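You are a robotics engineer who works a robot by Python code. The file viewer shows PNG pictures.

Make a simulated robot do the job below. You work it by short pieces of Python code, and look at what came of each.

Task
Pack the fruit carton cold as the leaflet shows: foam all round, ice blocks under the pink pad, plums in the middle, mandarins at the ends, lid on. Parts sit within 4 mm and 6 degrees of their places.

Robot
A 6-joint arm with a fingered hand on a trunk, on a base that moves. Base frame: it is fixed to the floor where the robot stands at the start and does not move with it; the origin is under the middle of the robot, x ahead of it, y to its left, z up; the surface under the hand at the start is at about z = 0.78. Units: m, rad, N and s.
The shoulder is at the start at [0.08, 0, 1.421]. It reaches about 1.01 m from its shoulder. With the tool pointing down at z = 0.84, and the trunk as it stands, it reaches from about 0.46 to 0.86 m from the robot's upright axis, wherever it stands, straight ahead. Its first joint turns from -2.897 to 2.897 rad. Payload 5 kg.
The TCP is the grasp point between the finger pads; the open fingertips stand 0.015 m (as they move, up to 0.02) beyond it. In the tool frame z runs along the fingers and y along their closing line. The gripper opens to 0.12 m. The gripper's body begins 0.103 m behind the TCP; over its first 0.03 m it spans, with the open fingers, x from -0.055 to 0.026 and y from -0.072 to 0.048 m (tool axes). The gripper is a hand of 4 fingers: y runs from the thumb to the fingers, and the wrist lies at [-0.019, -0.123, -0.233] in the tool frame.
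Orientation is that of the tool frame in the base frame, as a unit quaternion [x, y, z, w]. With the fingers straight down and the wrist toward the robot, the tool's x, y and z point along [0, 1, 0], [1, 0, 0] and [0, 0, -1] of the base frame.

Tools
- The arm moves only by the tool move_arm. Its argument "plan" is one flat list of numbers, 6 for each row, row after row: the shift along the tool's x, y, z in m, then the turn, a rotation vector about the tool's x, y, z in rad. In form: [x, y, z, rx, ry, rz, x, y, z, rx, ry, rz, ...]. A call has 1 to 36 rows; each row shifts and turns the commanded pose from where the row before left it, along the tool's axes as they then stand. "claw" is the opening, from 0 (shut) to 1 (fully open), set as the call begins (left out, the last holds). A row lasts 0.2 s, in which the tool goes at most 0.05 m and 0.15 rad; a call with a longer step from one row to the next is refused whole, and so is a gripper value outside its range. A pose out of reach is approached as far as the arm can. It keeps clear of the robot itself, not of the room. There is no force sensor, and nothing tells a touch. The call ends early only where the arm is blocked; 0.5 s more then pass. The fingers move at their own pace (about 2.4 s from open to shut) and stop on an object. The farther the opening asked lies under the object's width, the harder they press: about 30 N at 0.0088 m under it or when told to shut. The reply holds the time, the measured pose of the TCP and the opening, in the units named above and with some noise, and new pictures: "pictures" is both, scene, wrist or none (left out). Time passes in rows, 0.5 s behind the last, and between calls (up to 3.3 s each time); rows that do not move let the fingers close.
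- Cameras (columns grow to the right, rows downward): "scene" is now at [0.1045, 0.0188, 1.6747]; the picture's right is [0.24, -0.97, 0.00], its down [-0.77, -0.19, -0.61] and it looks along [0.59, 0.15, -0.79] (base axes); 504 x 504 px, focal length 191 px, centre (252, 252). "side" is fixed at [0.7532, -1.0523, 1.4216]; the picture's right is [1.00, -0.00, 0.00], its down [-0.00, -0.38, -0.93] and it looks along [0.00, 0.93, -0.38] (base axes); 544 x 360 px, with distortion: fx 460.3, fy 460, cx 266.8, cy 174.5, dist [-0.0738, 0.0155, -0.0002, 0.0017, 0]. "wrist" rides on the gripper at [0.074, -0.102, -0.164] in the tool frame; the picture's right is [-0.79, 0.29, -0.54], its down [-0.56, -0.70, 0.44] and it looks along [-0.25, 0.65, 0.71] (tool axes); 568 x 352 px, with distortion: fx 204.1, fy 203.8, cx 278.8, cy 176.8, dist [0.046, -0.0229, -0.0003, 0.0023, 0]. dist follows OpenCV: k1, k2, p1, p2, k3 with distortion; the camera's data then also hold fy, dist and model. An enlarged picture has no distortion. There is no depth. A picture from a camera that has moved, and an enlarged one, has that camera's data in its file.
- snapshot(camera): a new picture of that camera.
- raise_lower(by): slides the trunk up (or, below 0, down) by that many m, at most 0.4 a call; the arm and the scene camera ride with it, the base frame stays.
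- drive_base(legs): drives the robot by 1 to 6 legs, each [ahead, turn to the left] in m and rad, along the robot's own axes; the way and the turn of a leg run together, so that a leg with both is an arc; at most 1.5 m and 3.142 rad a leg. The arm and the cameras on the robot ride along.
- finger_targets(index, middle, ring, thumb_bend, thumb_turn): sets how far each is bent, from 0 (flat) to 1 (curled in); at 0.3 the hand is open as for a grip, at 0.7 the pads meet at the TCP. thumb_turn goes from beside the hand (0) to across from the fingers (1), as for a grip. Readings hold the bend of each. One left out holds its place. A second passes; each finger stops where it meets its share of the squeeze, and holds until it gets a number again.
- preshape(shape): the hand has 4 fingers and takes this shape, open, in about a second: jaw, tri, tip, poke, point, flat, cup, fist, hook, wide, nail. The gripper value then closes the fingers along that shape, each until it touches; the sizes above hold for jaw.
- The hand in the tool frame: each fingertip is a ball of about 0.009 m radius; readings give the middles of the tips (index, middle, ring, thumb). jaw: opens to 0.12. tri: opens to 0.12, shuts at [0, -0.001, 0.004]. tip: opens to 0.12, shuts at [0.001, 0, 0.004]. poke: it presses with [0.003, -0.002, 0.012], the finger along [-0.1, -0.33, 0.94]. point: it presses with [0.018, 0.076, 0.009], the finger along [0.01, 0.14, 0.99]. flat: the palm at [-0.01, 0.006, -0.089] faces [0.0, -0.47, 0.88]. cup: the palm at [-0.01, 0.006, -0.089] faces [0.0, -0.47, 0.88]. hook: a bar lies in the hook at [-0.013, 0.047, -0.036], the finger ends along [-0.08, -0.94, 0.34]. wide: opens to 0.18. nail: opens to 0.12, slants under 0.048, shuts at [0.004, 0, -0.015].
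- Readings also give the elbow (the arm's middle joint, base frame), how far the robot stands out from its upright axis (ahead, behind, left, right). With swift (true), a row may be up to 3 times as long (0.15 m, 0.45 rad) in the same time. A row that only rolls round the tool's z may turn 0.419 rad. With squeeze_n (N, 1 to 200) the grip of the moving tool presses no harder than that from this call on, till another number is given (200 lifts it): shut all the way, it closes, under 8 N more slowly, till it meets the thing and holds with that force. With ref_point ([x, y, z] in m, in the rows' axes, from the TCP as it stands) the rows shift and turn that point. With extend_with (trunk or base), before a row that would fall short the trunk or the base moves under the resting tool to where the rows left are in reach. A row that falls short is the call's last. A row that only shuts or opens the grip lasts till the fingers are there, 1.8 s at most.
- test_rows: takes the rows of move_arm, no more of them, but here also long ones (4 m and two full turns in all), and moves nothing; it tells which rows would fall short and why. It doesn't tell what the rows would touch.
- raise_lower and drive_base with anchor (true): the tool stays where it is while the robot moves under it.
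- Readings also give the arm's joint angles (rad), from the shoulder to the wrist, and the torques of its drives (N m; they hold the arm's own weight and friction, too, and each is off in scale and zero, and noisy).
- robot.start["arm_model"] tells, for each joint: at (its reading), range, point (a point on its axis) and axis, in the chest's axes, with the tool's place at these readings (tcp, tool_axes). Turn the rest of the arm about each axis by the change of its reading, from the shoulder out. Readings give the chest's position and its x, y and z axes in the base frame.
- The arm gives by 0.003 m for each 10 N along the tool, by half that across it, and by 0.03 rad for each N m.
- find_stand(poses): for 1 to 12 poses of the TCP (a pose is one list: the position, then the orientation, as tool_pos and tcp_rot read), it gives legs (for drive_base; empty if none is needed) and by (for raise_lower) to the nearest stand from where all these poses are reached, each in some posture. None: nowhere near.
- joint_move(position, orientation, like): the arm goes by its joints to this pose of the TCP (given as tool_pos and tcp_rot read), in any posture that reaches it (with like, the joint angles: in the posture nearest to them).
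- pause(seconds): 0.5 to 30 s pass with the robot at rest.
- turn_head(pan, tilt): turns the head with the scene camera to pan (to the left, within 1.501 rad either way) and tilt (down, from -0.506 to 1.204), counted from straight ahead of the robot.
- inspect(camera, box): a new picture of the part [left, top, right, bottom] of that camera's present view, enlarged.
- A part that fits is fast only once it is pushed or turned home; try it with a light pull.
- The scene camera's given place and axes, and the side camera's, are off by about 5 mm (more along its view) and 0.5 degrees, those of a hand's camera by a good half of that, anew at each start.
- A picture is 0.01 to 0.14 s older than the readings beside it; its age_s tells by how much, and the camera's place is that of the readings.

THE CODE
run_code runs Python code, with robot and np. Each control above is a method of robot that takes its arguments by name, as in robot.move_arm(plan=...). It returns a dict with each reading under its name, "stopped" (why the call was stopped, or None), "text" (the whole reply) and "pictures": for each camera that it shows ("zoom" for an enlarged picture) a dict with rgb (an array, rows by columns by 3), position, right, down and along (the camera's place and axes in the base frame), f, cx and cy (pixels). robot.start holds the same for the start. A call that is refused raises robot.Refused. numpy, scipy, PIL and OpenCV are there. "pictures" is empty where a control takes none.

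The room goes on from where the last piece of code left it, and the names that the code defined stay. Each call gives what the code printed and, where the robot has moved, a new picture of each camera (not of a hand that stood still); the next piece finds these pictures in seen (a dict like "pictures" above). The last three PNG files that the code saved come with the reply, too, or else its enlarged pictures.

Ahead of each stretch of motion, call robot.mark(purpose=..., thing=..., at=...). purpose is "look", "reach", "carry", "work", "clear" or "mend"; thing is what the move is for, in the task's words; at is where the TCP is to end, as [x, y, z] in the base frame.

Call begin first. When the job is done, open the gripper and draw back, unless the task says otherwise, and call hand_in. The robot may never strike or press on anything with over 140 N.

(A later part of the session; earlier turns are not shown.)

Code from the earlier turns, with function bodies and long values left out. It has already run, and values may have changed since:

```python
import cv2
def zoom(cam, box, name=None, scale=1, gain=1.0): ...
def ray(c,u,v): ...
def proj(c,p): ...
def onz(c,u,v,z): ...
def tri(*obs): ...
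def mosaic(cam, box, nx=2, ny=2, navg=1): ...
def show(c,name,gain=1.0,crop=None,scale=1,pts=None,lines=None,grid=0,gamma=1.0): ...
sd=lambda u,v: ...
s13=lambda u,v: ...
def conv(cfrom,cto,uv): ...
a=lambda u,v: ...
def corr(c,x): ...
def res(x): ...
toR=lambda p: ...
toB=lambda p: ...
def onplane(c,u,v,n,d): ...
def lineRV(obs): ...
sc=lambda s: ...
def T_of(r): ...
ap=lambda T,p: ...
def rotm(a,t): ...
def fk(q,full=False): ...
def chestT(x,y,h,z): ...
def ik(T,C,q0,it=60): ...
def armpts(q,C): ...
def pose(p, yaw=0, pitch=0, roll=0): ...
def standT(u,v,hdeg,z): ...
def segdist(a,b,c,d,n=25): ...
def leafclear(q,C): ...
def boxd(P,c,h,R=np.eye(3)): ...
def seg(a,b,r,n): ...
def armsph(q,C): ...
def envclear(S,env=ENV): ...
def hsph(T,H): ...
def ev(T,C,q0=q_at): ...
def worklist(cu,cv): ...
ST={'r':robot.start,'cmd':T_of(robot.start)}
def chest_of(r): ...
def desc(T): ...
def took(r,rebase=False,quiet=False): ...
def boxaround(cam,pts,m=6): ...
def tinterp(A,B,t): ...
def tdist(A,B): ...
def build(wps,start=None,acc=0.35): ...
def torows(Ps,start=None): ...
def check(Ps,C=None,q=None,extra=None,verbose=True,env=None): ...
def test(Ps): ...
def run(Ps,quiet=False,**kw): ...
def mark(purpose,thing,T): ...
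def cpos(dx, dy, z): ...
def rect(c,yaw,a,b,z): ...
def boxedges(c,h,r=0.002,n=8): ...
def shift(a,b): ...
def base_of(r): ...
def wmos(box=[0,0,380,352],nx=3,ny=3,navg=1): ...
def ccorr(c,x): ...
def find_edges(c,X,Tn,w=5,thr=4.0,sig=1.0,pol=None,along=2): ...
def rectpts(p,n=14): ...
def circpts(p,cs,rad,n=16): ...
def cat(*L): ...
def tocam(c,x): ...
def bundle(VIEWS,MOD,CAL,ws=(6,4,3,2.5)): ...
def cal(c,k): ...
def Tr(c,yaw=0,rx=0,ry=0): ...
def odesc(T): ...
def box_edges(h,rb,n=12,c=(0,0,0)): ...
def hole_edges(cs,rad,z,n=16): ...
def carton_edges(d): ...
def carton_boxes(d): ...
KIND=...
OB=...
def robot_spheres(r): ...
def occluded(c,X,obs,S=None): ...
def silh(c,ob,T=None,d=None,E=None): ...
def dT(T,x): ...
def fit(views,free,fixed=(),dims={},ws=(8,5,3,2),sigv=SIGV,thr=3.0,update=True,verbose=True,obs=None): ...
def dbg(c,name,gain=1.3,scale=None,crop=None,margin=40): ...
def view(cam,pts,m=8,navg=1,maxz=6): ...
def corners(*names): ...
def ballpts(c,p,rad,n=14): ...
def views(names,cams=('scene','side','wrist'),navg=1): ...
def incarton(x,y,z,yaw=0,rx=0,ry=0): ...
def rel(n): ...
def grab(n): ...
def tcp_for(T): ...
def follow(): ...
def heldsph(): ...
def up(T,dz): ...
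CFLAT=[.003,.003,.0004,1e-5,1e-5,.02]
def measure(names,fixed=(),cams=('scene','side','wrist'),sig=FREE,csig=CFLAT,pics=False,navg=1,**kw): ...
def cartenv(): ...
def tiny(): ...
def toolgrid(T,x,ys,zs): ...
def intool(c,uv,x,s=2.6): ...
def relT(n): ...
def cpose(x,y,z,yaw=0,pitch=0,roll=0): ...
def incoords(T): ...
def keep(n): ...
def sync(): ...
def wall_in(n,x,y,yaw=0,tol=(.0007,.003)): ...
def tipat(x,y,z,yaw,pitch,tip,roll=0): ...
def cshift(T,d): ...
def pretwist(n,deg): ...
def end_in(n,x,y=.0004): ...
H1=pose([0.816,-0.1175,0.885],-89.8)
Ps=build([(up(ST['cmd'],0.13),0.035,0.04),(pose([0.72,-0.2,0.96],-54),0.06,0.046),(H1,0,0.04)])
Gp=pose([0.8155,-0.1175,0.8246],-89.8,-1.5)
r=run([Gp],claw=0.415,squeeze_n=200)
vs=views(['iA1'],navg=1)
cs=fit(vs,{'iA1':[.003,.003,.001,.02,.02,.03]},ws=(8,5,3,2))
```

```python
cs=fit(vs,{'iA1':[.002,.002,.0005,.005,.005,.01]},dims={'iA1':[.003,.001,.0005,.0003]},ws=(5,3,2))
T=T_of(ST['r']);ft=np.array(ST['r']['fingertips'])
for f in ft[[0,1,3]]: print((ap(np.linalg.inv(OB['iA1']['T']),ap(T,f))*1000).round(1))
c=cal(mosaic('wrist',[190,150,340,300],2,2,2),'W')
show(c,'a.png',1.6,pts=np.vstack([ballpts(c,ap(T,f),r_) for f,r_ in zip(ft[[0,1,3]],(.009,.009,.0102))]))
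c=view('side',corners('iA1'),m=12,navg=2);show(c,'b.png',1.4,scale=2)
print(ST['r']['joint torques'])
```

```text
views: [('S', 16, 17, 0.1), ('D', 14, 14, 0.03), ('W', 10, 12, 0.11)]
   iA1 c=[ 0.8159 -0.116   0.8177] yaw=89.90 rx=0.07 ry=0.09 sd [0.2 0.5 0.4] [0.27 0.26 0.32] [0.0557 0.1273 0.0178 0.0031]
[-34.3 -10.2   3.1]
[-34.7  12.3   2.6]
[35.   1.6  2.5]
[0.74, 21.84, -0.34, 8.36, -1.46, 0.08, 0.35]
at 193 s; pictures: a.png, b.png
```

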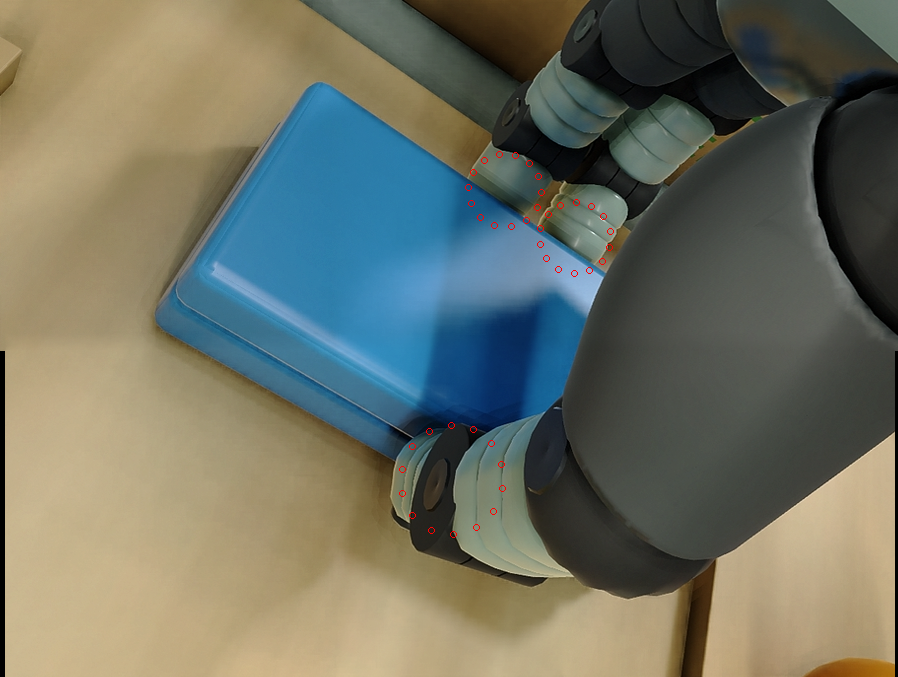

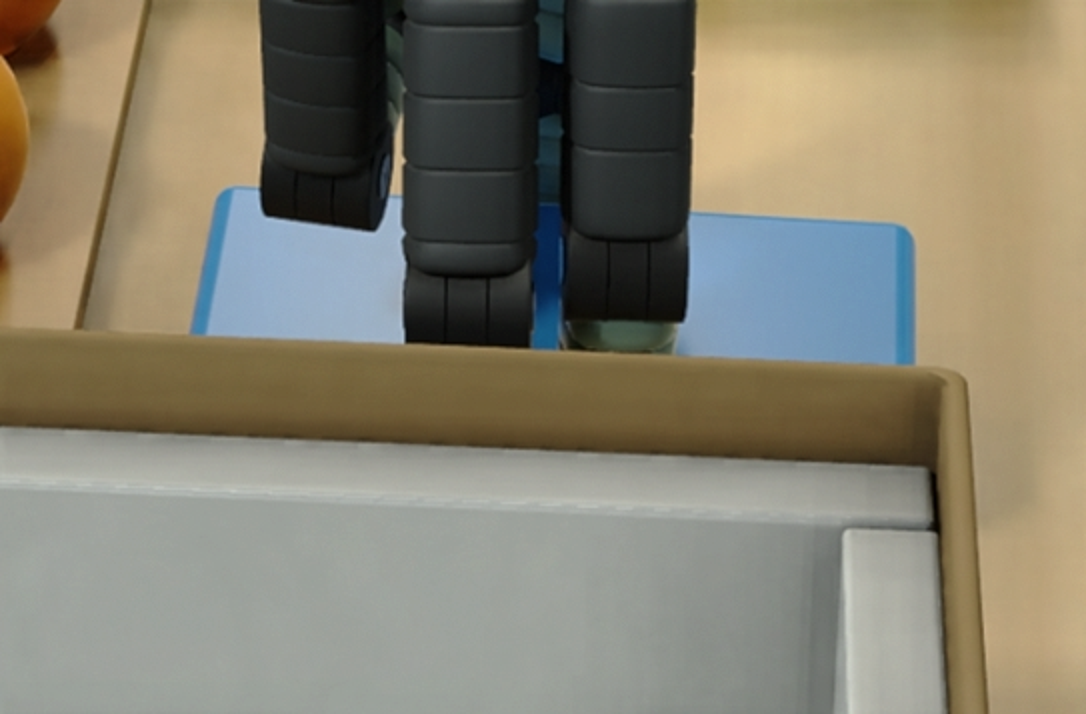

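```python
OB['iA1']['d']=np.array([0.055,0.1273,0.018,0.003])
grab('iA1');print(ST['G'].round(4))
def iceT(x,y,z,yaw=0,rx=0,ry=0,flip=180): return incarton(x,y,z,yaw,rx,ry)@np.diag([-1,-1,1,1.]) if flip else incarton(x,y,z,yaw,rx,ry)
Hh=tcp_for(iceT(0.053,0,0.138));print(desc(Hh))
Ps=build([(up(ST['cmd'],0.125),0.045,0.035),(up(Hh,0.03),0.025,0.046),(Hh,0,0.03)])
qs=check(Ps,extra=heldsph())
Dn=tcp_for(iceT(0.053,0,0.028));check(build([(Dn,0,.03)],start=Hh),q=qs[-1],extra=heldsph())
mark('carry','ice block',Dn)
r=run(Ps);follow();print(r['fingertips'])
cs=measure(['iA1'],pics=True,sig=[.003,.003,.003,.05,.05,.03])
```

```text
[[ 0.0052 -1.      0.0012  0.0004]
 [-0.9997 -0.0051  0.0246 -0.0016]
 [-0.0246 -0.0013 -0.9997  0.0068]
 [ 0.      0.      0.      1.    ]]
uvz=[ 0.7849 -0.3208  0.9244] yaw=1.59 pitch=-1.41 roll=0.07
rows=18 ikerr=0.0000 elbow=[1.23,1.80] wrist=-1.88 j7=[-0.63,1.51] sh=0.34 {'table': 0.037, 'parts': -0.026, 'cw1': 0.054, 'cw2': 0.026, 'cw3': 0.026}
rows=6 ikerr=0.0000 elbow=[1.27,1.51] wrist=-1.43 j7=[-0.76,-0.64] sh=0.41 {'table': 0.017, 'parts': 0.061, 'cw1': 0.053, 'cw2': 0.021, 'cw3': 0.021}
t=197.1 stop=None uvz=[ 0.7838 -0.3197  0.9257] yaw=1.39 pitch=-1.46 roll=0.05 err=[-1.1  1.1  1.3] w=0.0502 q=[0.656, 0.456, 0.0, 1.536, 0.412, -1.454, -0.625] trunk=1.4013
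[[0.0127, 0.0327, 0.0048], [-0.0112, 0.0326, 0.0031], [-0.0327, -0.0066, -0.0753], [-0.0001, -0.0379, 0.004]]
  views: [('S', 93, 96, 0.27), ('D', 76, 120, 0.26), ('W', 27, 61, 0.25)]
   iA1 c=[ 0.7816 -0.3203  0.9188] yaw=-178.67 rx=1.27 ry=-0.78 sd [0.2 0.4 0.3] [0.39 0.73 0.19] 
   carton c=[ 0.7304 -0.3218  0.7796] yaw=1.32 rx=0.00 ry=0.00 sd [0.1 0.3 0.2] [0.   0.   0.06] 
   rel iA1 xyz(mm)=[ 51.2   0.3 139.2] yaw=-179.99 rx=1.27 ry=-0.78
at 197 s; pictures: scene, wrist, side, a.png, b.png, c.png
```

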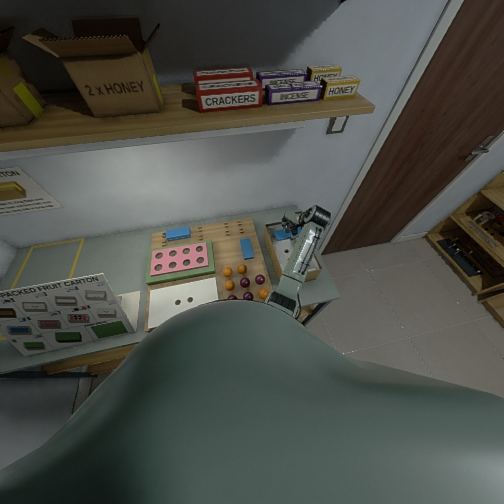

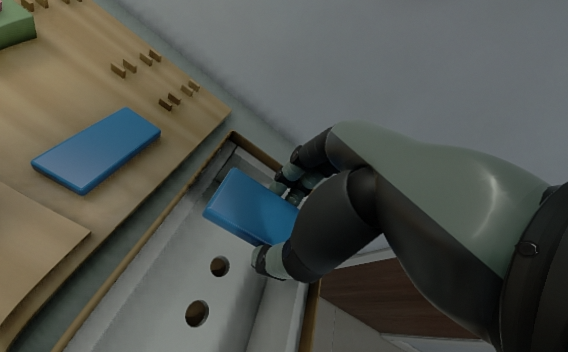

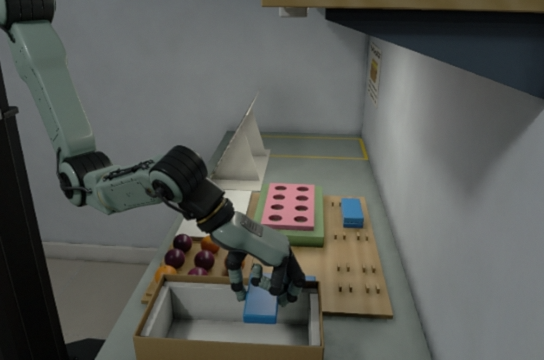

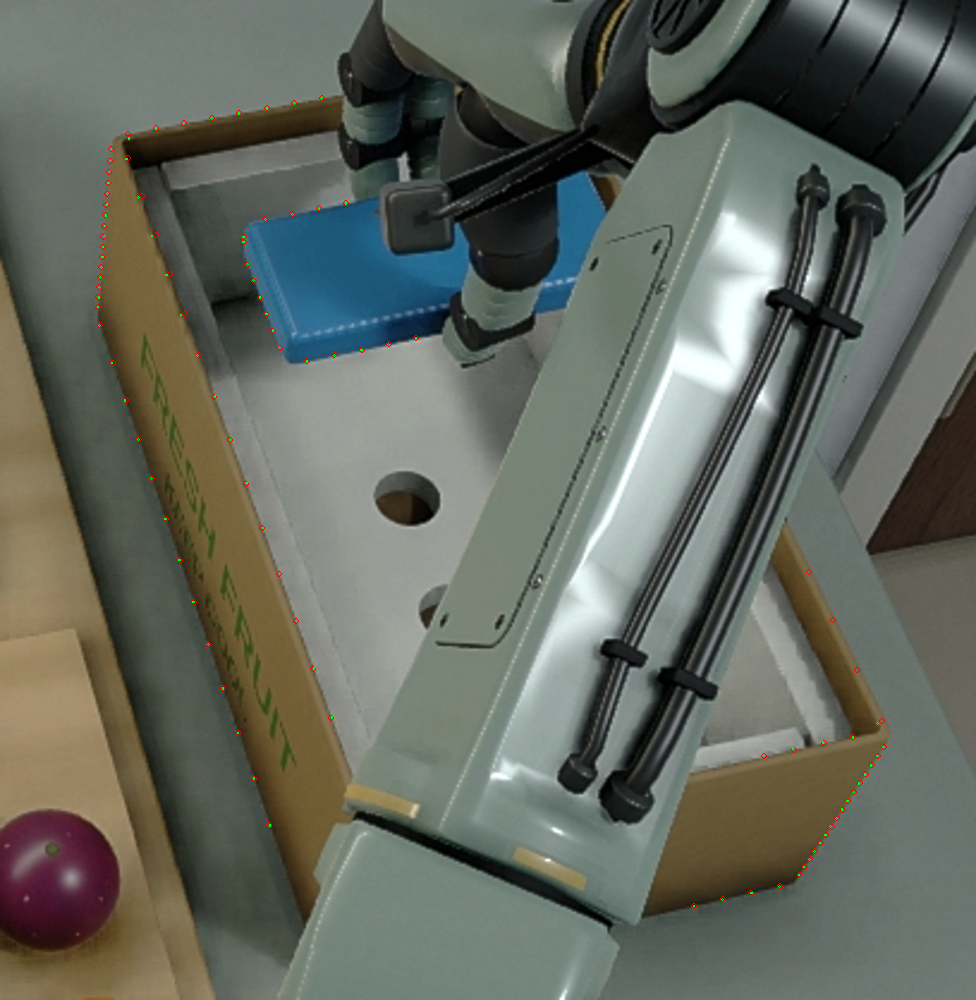

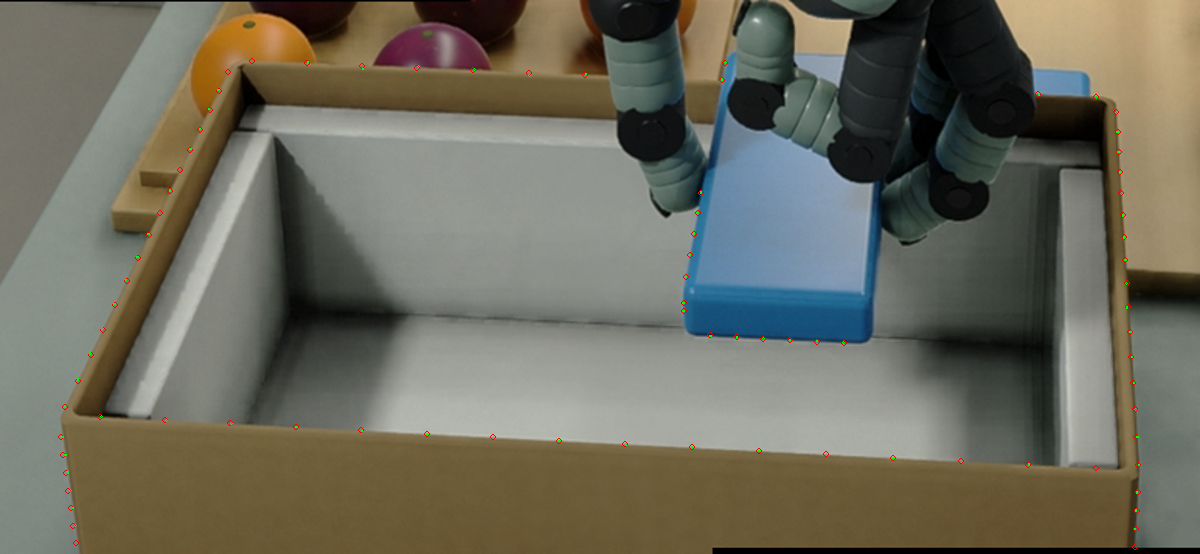

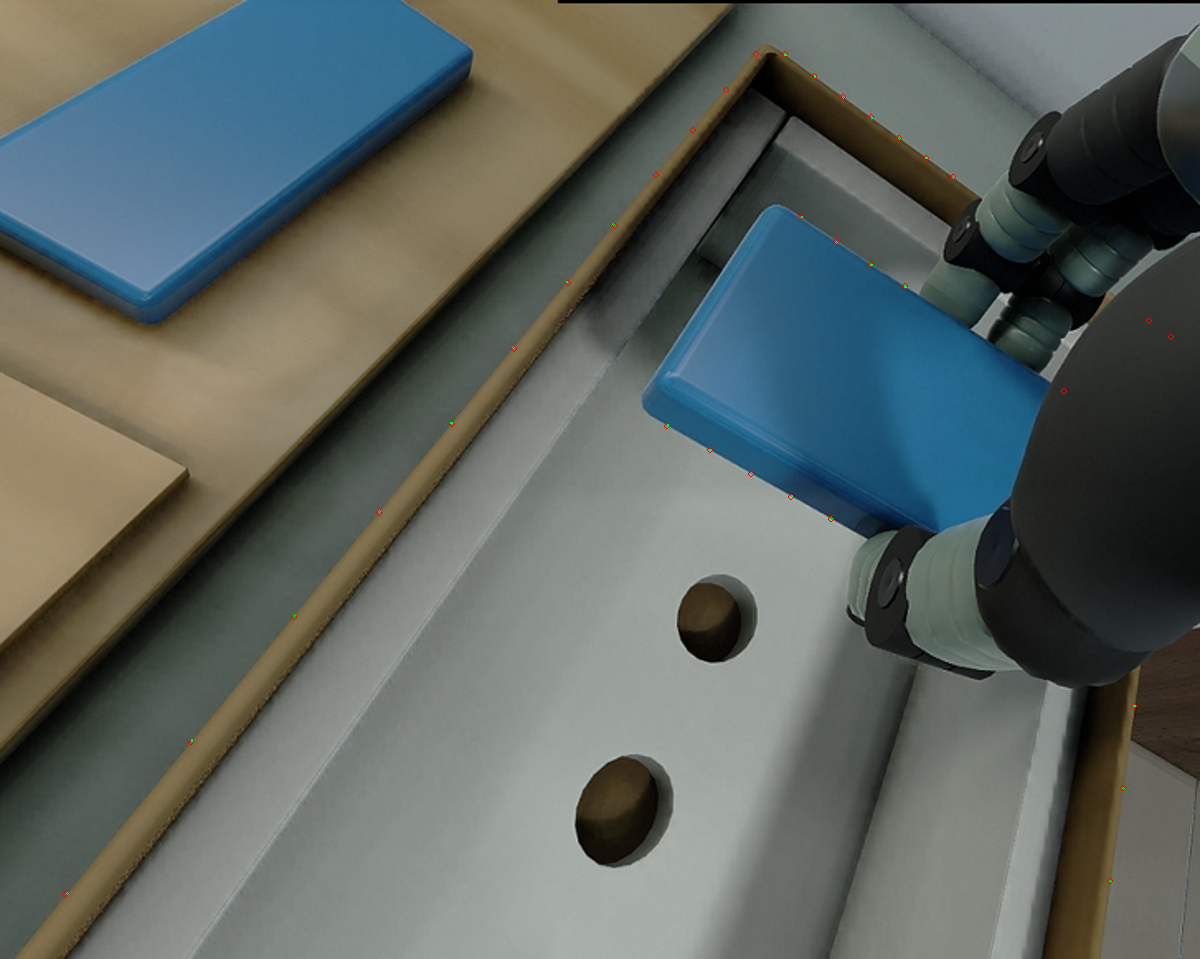

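```python
sync();cartenv();grab('iA1')
M=relT('iA1');
Dn=cshift(ST['cmd'],[0.052-M[0,3],0.0003-M[1,3],0.0283-M[2,3]])
mark('carry','ice block',Dn)
r=run(build([(up(Dn,0.012),0.005,0.035),(Dn,0,0.01)]));follow()
print(rel('iA1'),incoords(T_of(r)),r['fingertips'])
cs=measure(['iA1'],pics=False,sig=[.003,.003,.003,.03,.03,.03])
T=T_of(ST['r']);ft=np.array(ST['r']['fingertips'])
print([(ap(np.linalg.inv(OB['carton']['T']),ap(T,f))*1000).round(1) for f in ft])
dbg(cs[1],'b.png',1.3)
```

```text
t=198.8 stop=None uvz=[ 0.7866 -0.3207  0.8149] yaw=1.30 pitch=-1.46 roll=0.05 err=[1.  0.1 1.4] w=0.0508 q=[0.654, 0.417, 0.0, 1.272, 0.443, -1.178, -0.752] trunk=1.4014
xyz(mm)=[52.   0.3 28.3] yaw=-179.99 rx=1.27 ry=-0.78 [ 0.0563 -0.0002  0.0353] [[0.0113, 0.033, 0.0044], [-0.0125, 0.0327, 0.0052], [-0.0327, -0.0066, -0.0753], [-0.0001, -0.0379, 0.004]]
  views: [('S', 95, 100, 0.25), ('D', 59, 103, 0.29), ('W', 28, 56, 0.1)]
   iA1 c=[ 0.7836 -0.3203  0.8081] yaw=-179.75 rx=1.02 ry=-0.95 sd [1.  3.  1.6] [1.39 1.27 0.9 ] 
   carton c=[ 0.7305 -0.3215  0.7795] yaw=1.30 rx=0.00 ry=0.00 sd [0.1 0.3 0.2] [0.   0.   0.05] 
   rel iA1 xyz(mm)=[53.1  0.1 28.6] yaw=178.95 rx=1.02 ry=-0.95
[array([89.3, 10.9, 31.8]), array([ 89. , -12.9,  31. ]), array([ 47.7, -33.2, 110.5]), array([18.4, -0.5, 30.4])]
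at 199 s; pictures: scene, wrist, side, b.png
```

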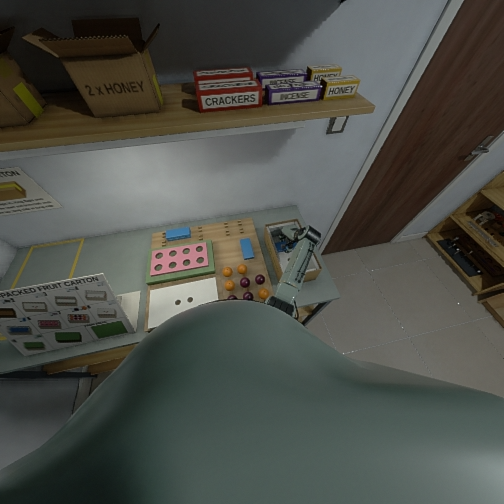

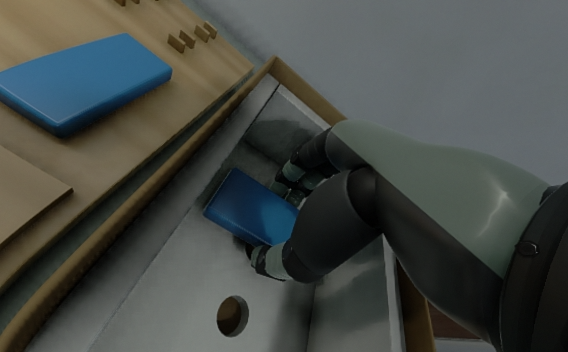

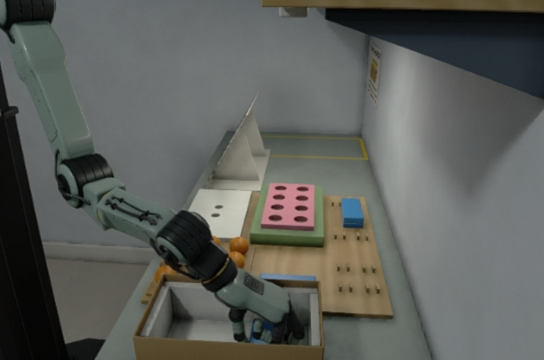

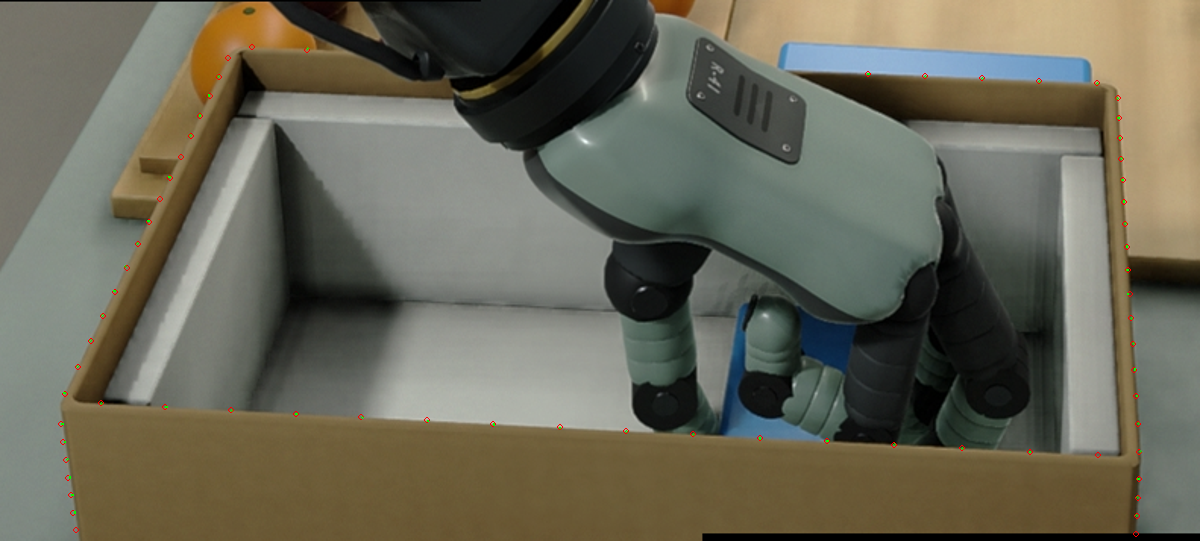

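```python
def triT(claw):  # thumb tip centre in the tool frame, shape tri
    return np.array([0.0001,-(0.0132+0.478*claw*0.12),0.004])
off=np.array([0.0008,0.0,0.0013])   # measured minus commanded, carton axes
ST['held']=None
A=tipat(0.0125-off[0],0.0,0.032-off[2],0,-24,triT(0.52))
Am=tipat(0.0128-off[0],0.0,0.0315-off[2],0,-12.5,triT(0.52))
Ps=[ST['cmd']]+build([(Am,0.01,0.035),(A,0,0.035)])
qs=check(Ps)
Bm=tipat(0.034-off[0],0.0,0.0322-off[2],0,-24,triT(0.25));B=tipat(0.0605-off[0],0.0,0.0322-off[2],0,-24,triT(0.25))
Ps2=[tinterp(A,Bm,t) for t in(.25,.6,1)]+[tinterp(Bm,B,t) for t in(.3,.6,.85,1)]
check(Ps2,q=qs[-1])
mark('work','ice block',B)
r=run(Ps,claw=0.52)
def tipsC():
    T=T_of(ST['r']);return [(ap(np.linalg.inv(OB['carton']['T']),ap(T,f))*1000).round(1).tolist() for f in np.array(ST['r']['fingertips'])]
print(tipsC())
r=run(Ps2,claw=0.25);print(tipsC(),r['fingertips'])
OB['iA1']['T']=iceT(0.098,0,0.028)
cs=measure(['iA1'],pics=True,sig=[.004,.003,.0005,1e-4,1e-4,.06])
```

```text
rows=7 ikerr=0.0000 elbow=[1.27,1.38] wrist=-1.17 j7=[-1.08,-0.76] sh=0.25 {'cw0': 0.033, 'cw1': 0.052, 'cw2': 0.035, 'cw3': 0.025}
rows=7 ikerr=0.0000 elbow=[1.26,1.36] wrist=-0.94 j7=[-1.10,-1.09] sh=0.25 {'cw0': 0.032, 'cw1': 0.067, 'cw2': 0.041, 'cw3': 0.019}
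t=201.4 stop=None uvz=[ 0.7807 -0.3197  0.8333] yaw=1.11 pitch=-23.78 roll=-0.30 err=[0.9 0.8 1.9] w=0.0627 q=[0.763, 0.244, 0.0, 1.388, 0.869, -0.948, -1.065] trunk=1.4013
[[89.0, 11.3, 65.1], [88.9, -9.8, 65.4], [16.4, -31.5, 111.4], [13.4, 0.3, 33.7]]
t=203.3 stop=None uvz=[ 0.8138 -0.3196  0.8251] yaw=1.27 pitch=-24.13 roll=-0.32 err=[ 0.1  0.1 -0.2] w=0.0249 q=[0.716, 0.311, 0.0, 1.267, 0.883, -0.876, -1.086] trunk=1.4013
[[106.5, 10.9, 50.9], [107.0, -12.5, 51.5], [49.2, -32.6, 101.6], [62.6, 0.5, 32.2]] [[0.0109, 0.0233, 0.0046], [-0.0125, 0.024, 0.0043], [-0.033, -0.0082, -0.0649], [0.0005, -0.0244, 0.0037]]
  views: [('S', 93, 99, 0.25), ('D', 55, 103, 0.21), ('W', 25, 51, 0.21)]
   iA1 c=[ 0.8331 -0.3193  0.8079] yaw=-179.59 rx=-0.00 ry=0.00 sd [1.  3.  0.5] [0.01 0.01 1.44] 
   carton c=[ 0.7307 -0.3214  0.7793] yaw=1.28 rx=0.00 ry=0.00 sd [0.1 0.3 0.2] [0.   0.   0.06] 
   rel iA1 xyz(mm)=[102.5  -0.1  28.5] yaw=179.13 rx=-0.00 ry=0.00
at 203 s; pictures: scene, wrist, side, a.png, b.png, c.png
```

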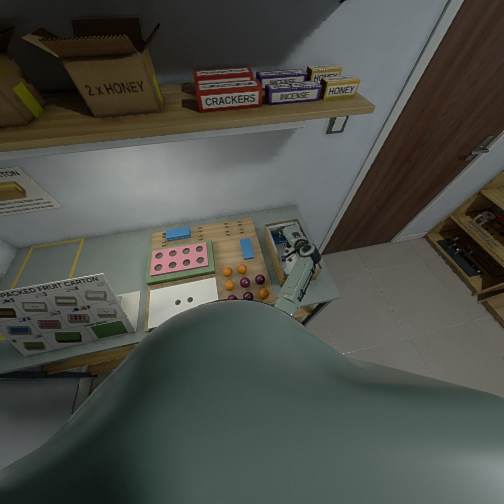

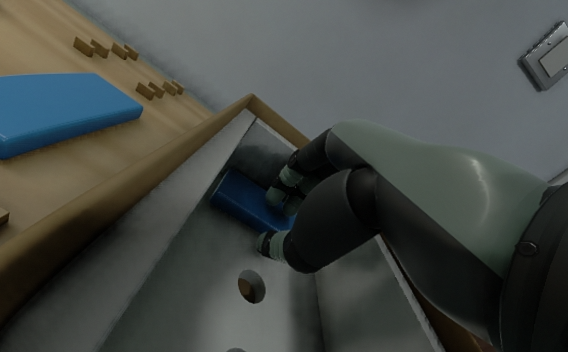

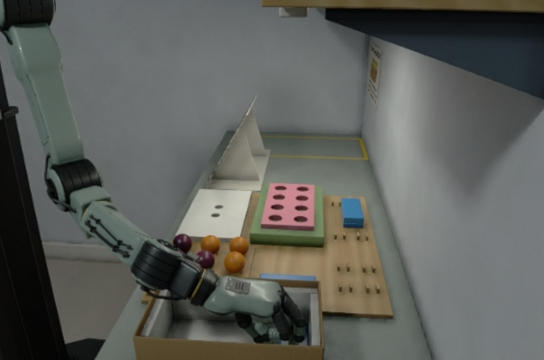

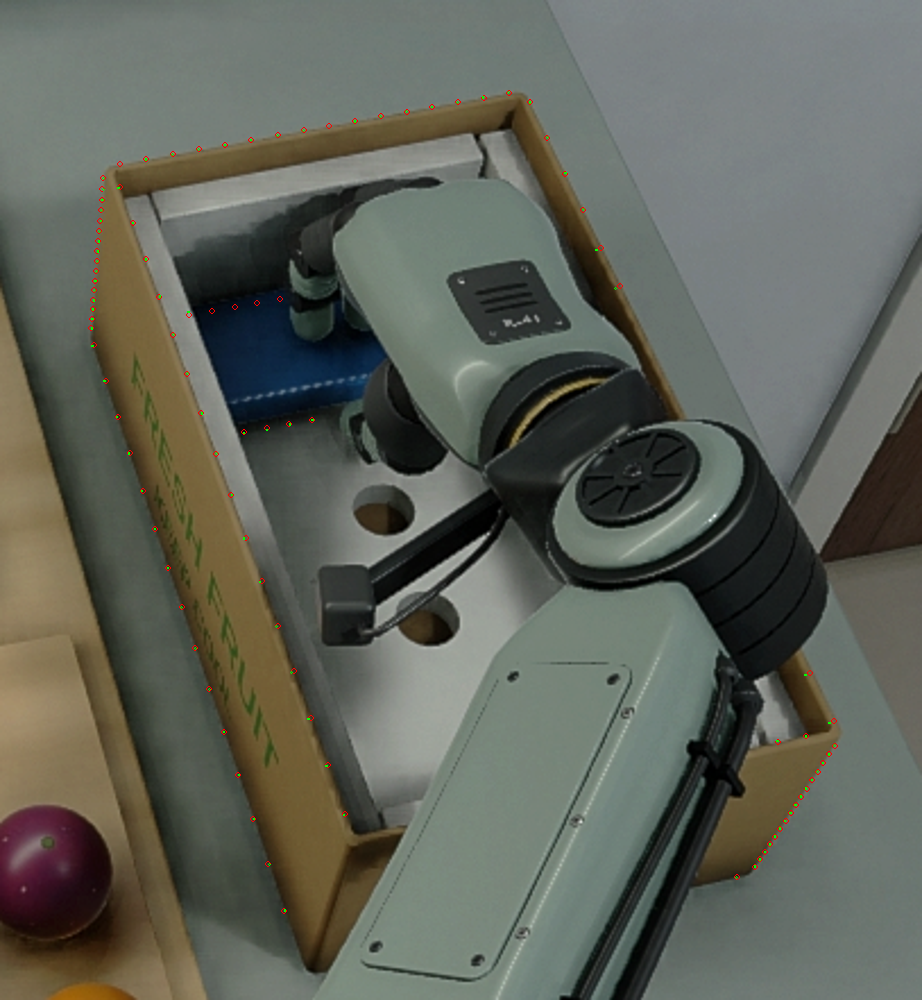

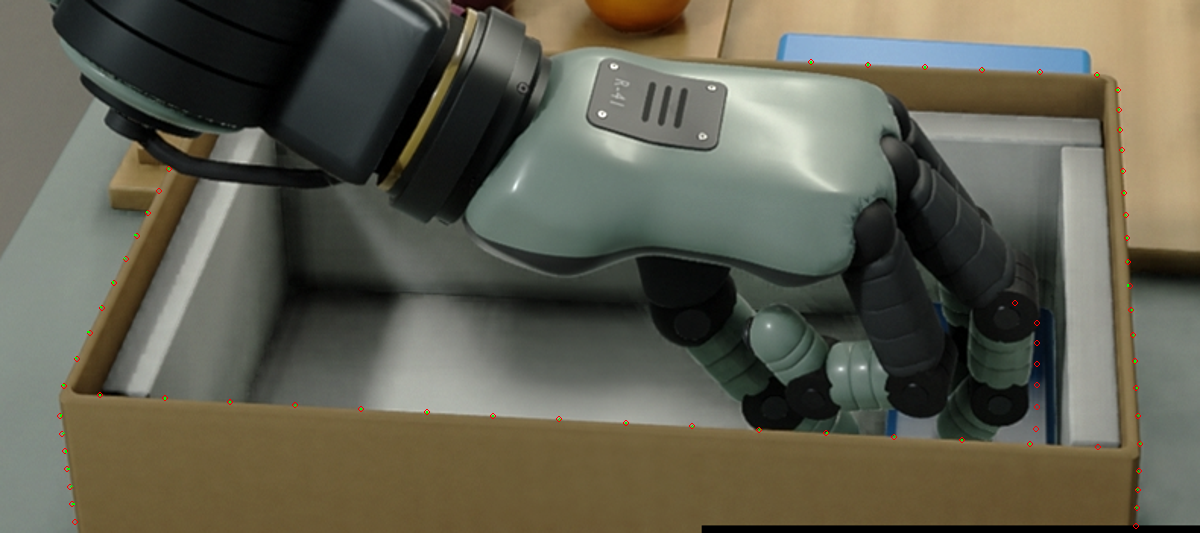

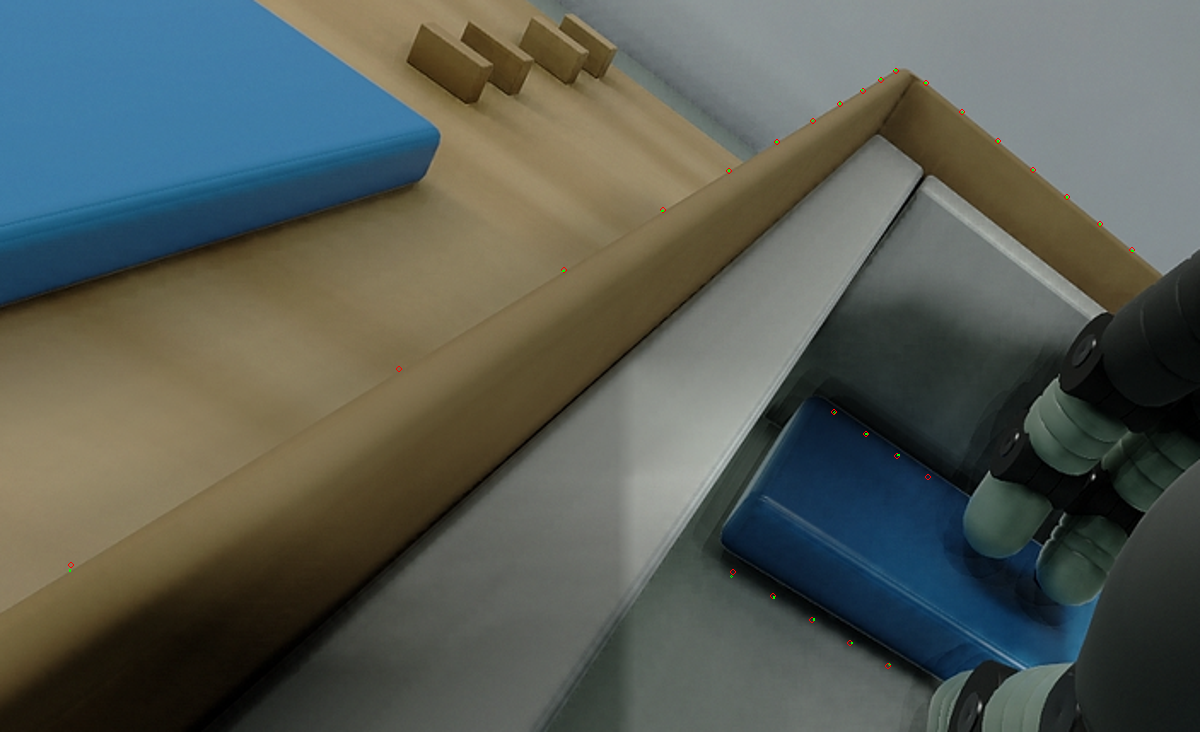

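```python
def blueview(c):
    a=cv2.GaussianBlur(c['rgb'].astype(np.float32),(0,0),0.7);s=a.sum(2)+25;b=np.clip(((a[...,2]-a[...,0])/s)*600+20,0,255)
    d=dict(c);d['rgb']=np.repeat(b[...,None],3,2).astype(np.uint8);return d
def icefit(names,cams=('scene','side','wrist'),sig=[.005,.004,.0004,1e-4,1e-4,.06],navg=2,pics=True,ws=(16,10,6,4,3),**kw):
    vs=views(list(names)+['carton'],cams,navg);cs=fit(vs,{'carton':CFLAT},verbose=False);sync()
    Z={k:(1e-5,1e-5) for k in 'SDW'}
    bs=fit([blueview(c) for c in cs],{n:sig for n in names},sigv=Z,ws=ws,thr=8,**kw)
    print('   carton',odesc(OB['carton']['T']))
    for n in names:print('   rel',n,rel(n))
    if pics:
        for c,b,n in zip(cs,bs,'abc'):
            c['dbg']=b['dbg']
            if len(b['dbg'][1]):dbg(c,n+'.png',1.6,margin=60)
    return cs
OB['iA1']['T']=iceT(0.105,0,0.028)
cs=icefit(['iA1'])
```

```text
  views: [('S', 0, 10, None), ('D', 2, 4, 0.68), ('W', 3, 9, 0.53)]
   iA1 c=[ 0.8411 -0.319   0.8072] yaw=-176.64 rx=-0.00 ry=-0.00 sd [0.8 4.  0.4] [0.01 0.01 2.61] 
   carton c=[ 0.7306 -0.3215  0.7794] yaw=1.28 rx=0.00 ry=0.00
   rel iA1 xyz(mm)=[110.5   0.   27.8] yaw=-177.92 rx=0.00 ry=-0.00
at 203 s; pictures: b.png, c.png
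```

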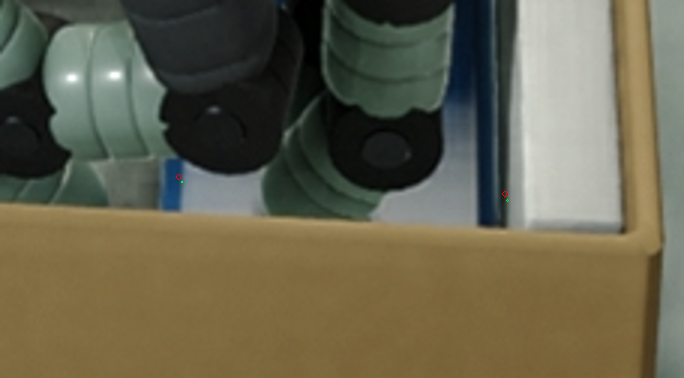

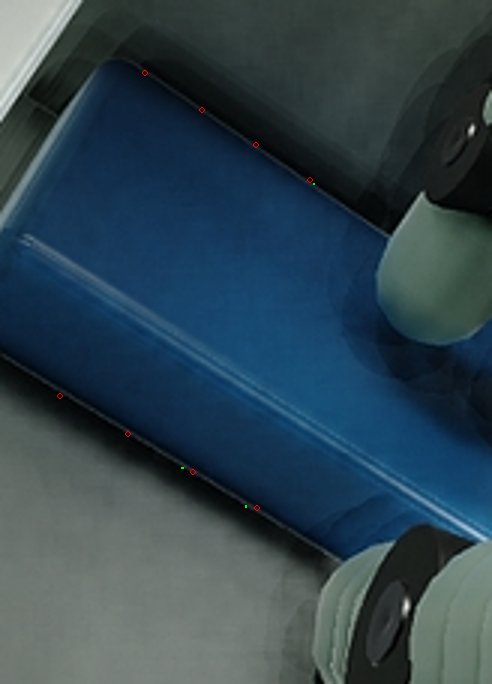

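```python
KIND['ice']=(lambda d:box_edges(np.array(d[:3])/2,d[3],n=30) if False else iceE(d),KIND['box'][1])
def iceE(d):
    h=np.array(d[:3])/2;rb=d[3];E=[];I=np.eye(3)
    for ax,m in((0,10),(1,30),(2,2)):
        o=[i for i in range(3) if i!=ax];L=h[ax]-rb-.002
        for s1 in(-1,1):
            for s2 in(-1,1):
                for t in np.linspace(-L,L,m):E.append(np.r_[t*I[ax]+s1*(h[o[0]]-rb)*I[o[0]]+s2*(h[o[1]]-rb)*I[o[1]],I[ax],s1*I[o[0]],s2*I[o[1]],rb])
    return np.array(E)
def outline(c,n,name,gain=2.0,m=50):
    X,t,v=silh(c,OB[n],E=iceE(OB[n]['d']));uv=proj(c,X[v]);H,W=c['rgb'].shape[:2]
    cr=[max(0,uv[:,0].min()-m),max(0,uv[:,1].min()-m),min(W,uv[:,0].max()+m),min(H,uv[:,1].max()+m)]
    c['dbg']=(uv,uv[:0]);dbg(c,name,gain,crop=cr,scale=min(3,1000/max(cr[2]-cr[0],cr[3]-cr[1])))
OB['iA1']['T']=iceT(0.1085,0,0.028)
for c,n in zip(cs,'abc'):outline(c,'iA1',n+'.png')
```

```text
at 203 s; pictures: a.png, b.png, c.png
```

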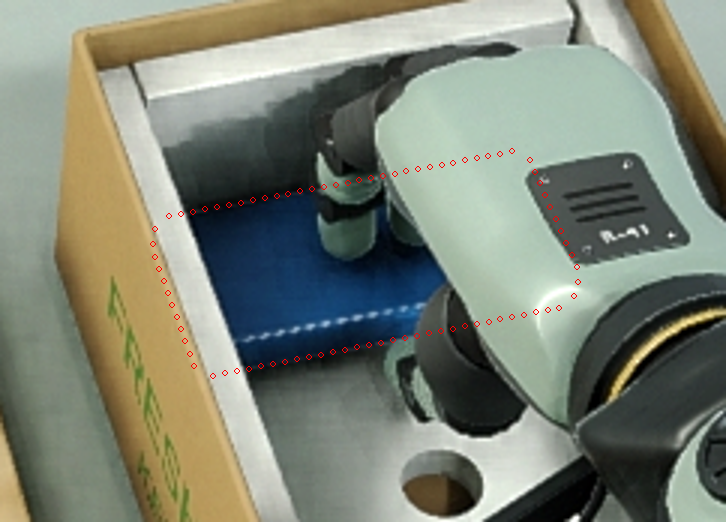

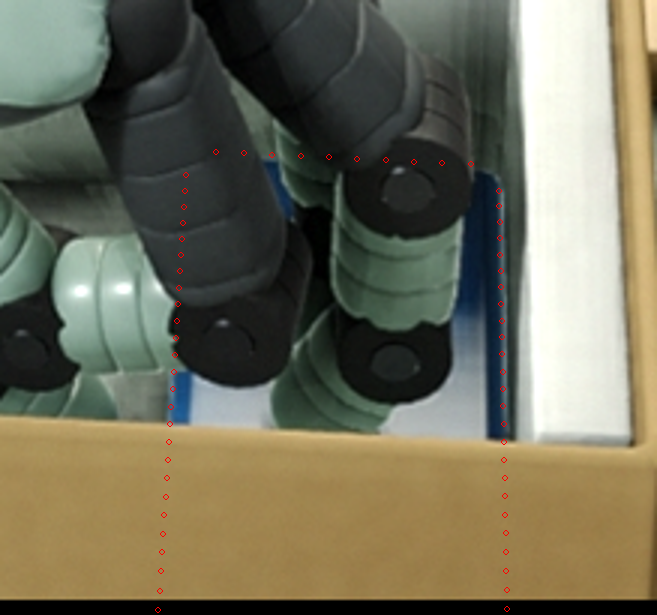

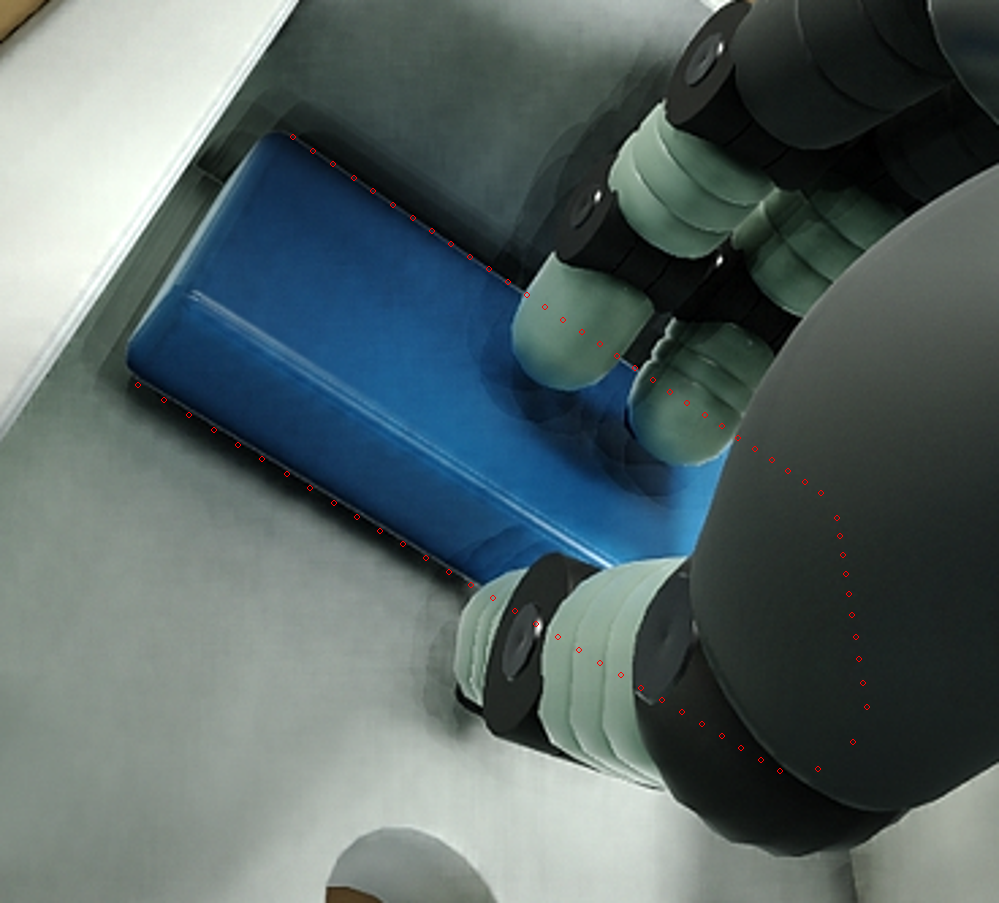

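```python
OB['iA1']['T']=iceT(0.1087,0,0.028)
FT=np.array([-0.0008,0.0236,0.0045])
P1=tipat(0.1035,0,0.0485,0,-16,FT);P2=tipat(0.1035,0,0.0435,0,-16,FT);P3=cshift(P2,[-0.0082,0,0])
mark('mend','ice block',P3)
Ps=build([(P1,0.002,0.02),(P2,0,0.004)]);check(Ps)
r=run(Ps);print(tipsC())
r=run([tinterp(P2,P3,t) for t in(.15,.4,.65,.88,1)]);print(tipsC())
OB['iA1']['T']=iceT(0.101,0,0.028)
for n in('iA1','iA2','iB1','iB2'):OB[n]['k']='box'
KIND['box0']=KIND['box']
def icefit(names,cams=('scene','side','wrist'),sig=[.004,.003,.0004,1e-4,1e-4,.05],navg=2,pics=True,ws=(10,6,4,3),**kw):
    vs=views(list(names)+['carton'],cams,navg);cs=fit(vs,{'carton':CFLAT},verbose=False);sync()
    Z={k:(1e-5,1e-5) for k in 'SDW'}
    bv=[blueview(c) for c in cs]
    for b in bv:b.pop('f32',None);b['S']=b['S']*[1,1,1,.85]
    for n in names:OB[n]['k']='ice'
    bs=fit(bv,{n:sig for n in names},sigv=Z,ws=ws,thr=8,**kw)
    for n in names:OB[n]['k']='box'
    print('   carton',odesc(OB['carton']['T']))
    for n in names:print('   rel',n,rel(n))
    if pics:
        for c,b,n in zip(cs,bs,'abc'):
            c['dbg']=b['dbg']
            if len(b['dbg'][1]):dbg(c,n+'.png',1.8,margin=60)
    return cs
cs=icefit(['iA1'])
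```

```text
rows=5 ikerr=0.0000 elbow=[1.27,1.29] wrist=-0.97 j7=[-1.06,-0.92] sh=0.32 {'cw0': 0.055, 'cw1': 0.056, 'cw2': 0.04, 'cw3': 0.023}
t=204.6 stop=None uvz=[ 0.8116 -0.3201  0.8256] yaw=0.97 pitch=-16.20 roll=-0.24 err=[ 1.4 -1.2  4.9] w=0.0305 q=[0.688, 0.351, 0.0, 1.283, 0.691, -0.965, -0.92] trunk=1.3998
[[104.9, 11.1, 48.2], [106.6, -12.9, 48.5], [54.8, -33.0, 106.3], [57.6, 0.0, 36.0]]
t=205.9 stop=None uvz=[ 0.8034 -0.3196  0.8234] yaw=1.11 pitch=-16.36 roll=-0.09 err=[ 1.5 -0.5  2.7] w=0.0312 q=[0.698, 0.333, 0.0, 1.307, 0.695, -0.981, -0.925] trunk=1.3998
[[96.7, 11.9, 46.1], [97.3, -11.5, 45.4], [46.6, -32.5, 104.0], [49.4, 0.6, 33.8]]
  views: [('S', 27, 29, 0.39), ('D', 19, 22, 0.27), ('W', 41, 44, 0.6)]
   iA1 c=[ 0.8387 -0.3208  0.8076] yaw=-178.51 rx=-0.00 ry=-0.00 sd [0.3 0.2 0.2] [0.01 0.01 0.42] 
   carton c=[ 0.7305 -0.3216  0.7794] yaw=1.28 rx=0.00 ry=0.00
   rel iA1 xyz(mm)=[108.2  -1.7  28.1] yaw=-179.78 rx=0.00 ry=-0.00
at 206 s; pictures: scene, wrist, side, a.png, b.png, c.png
```

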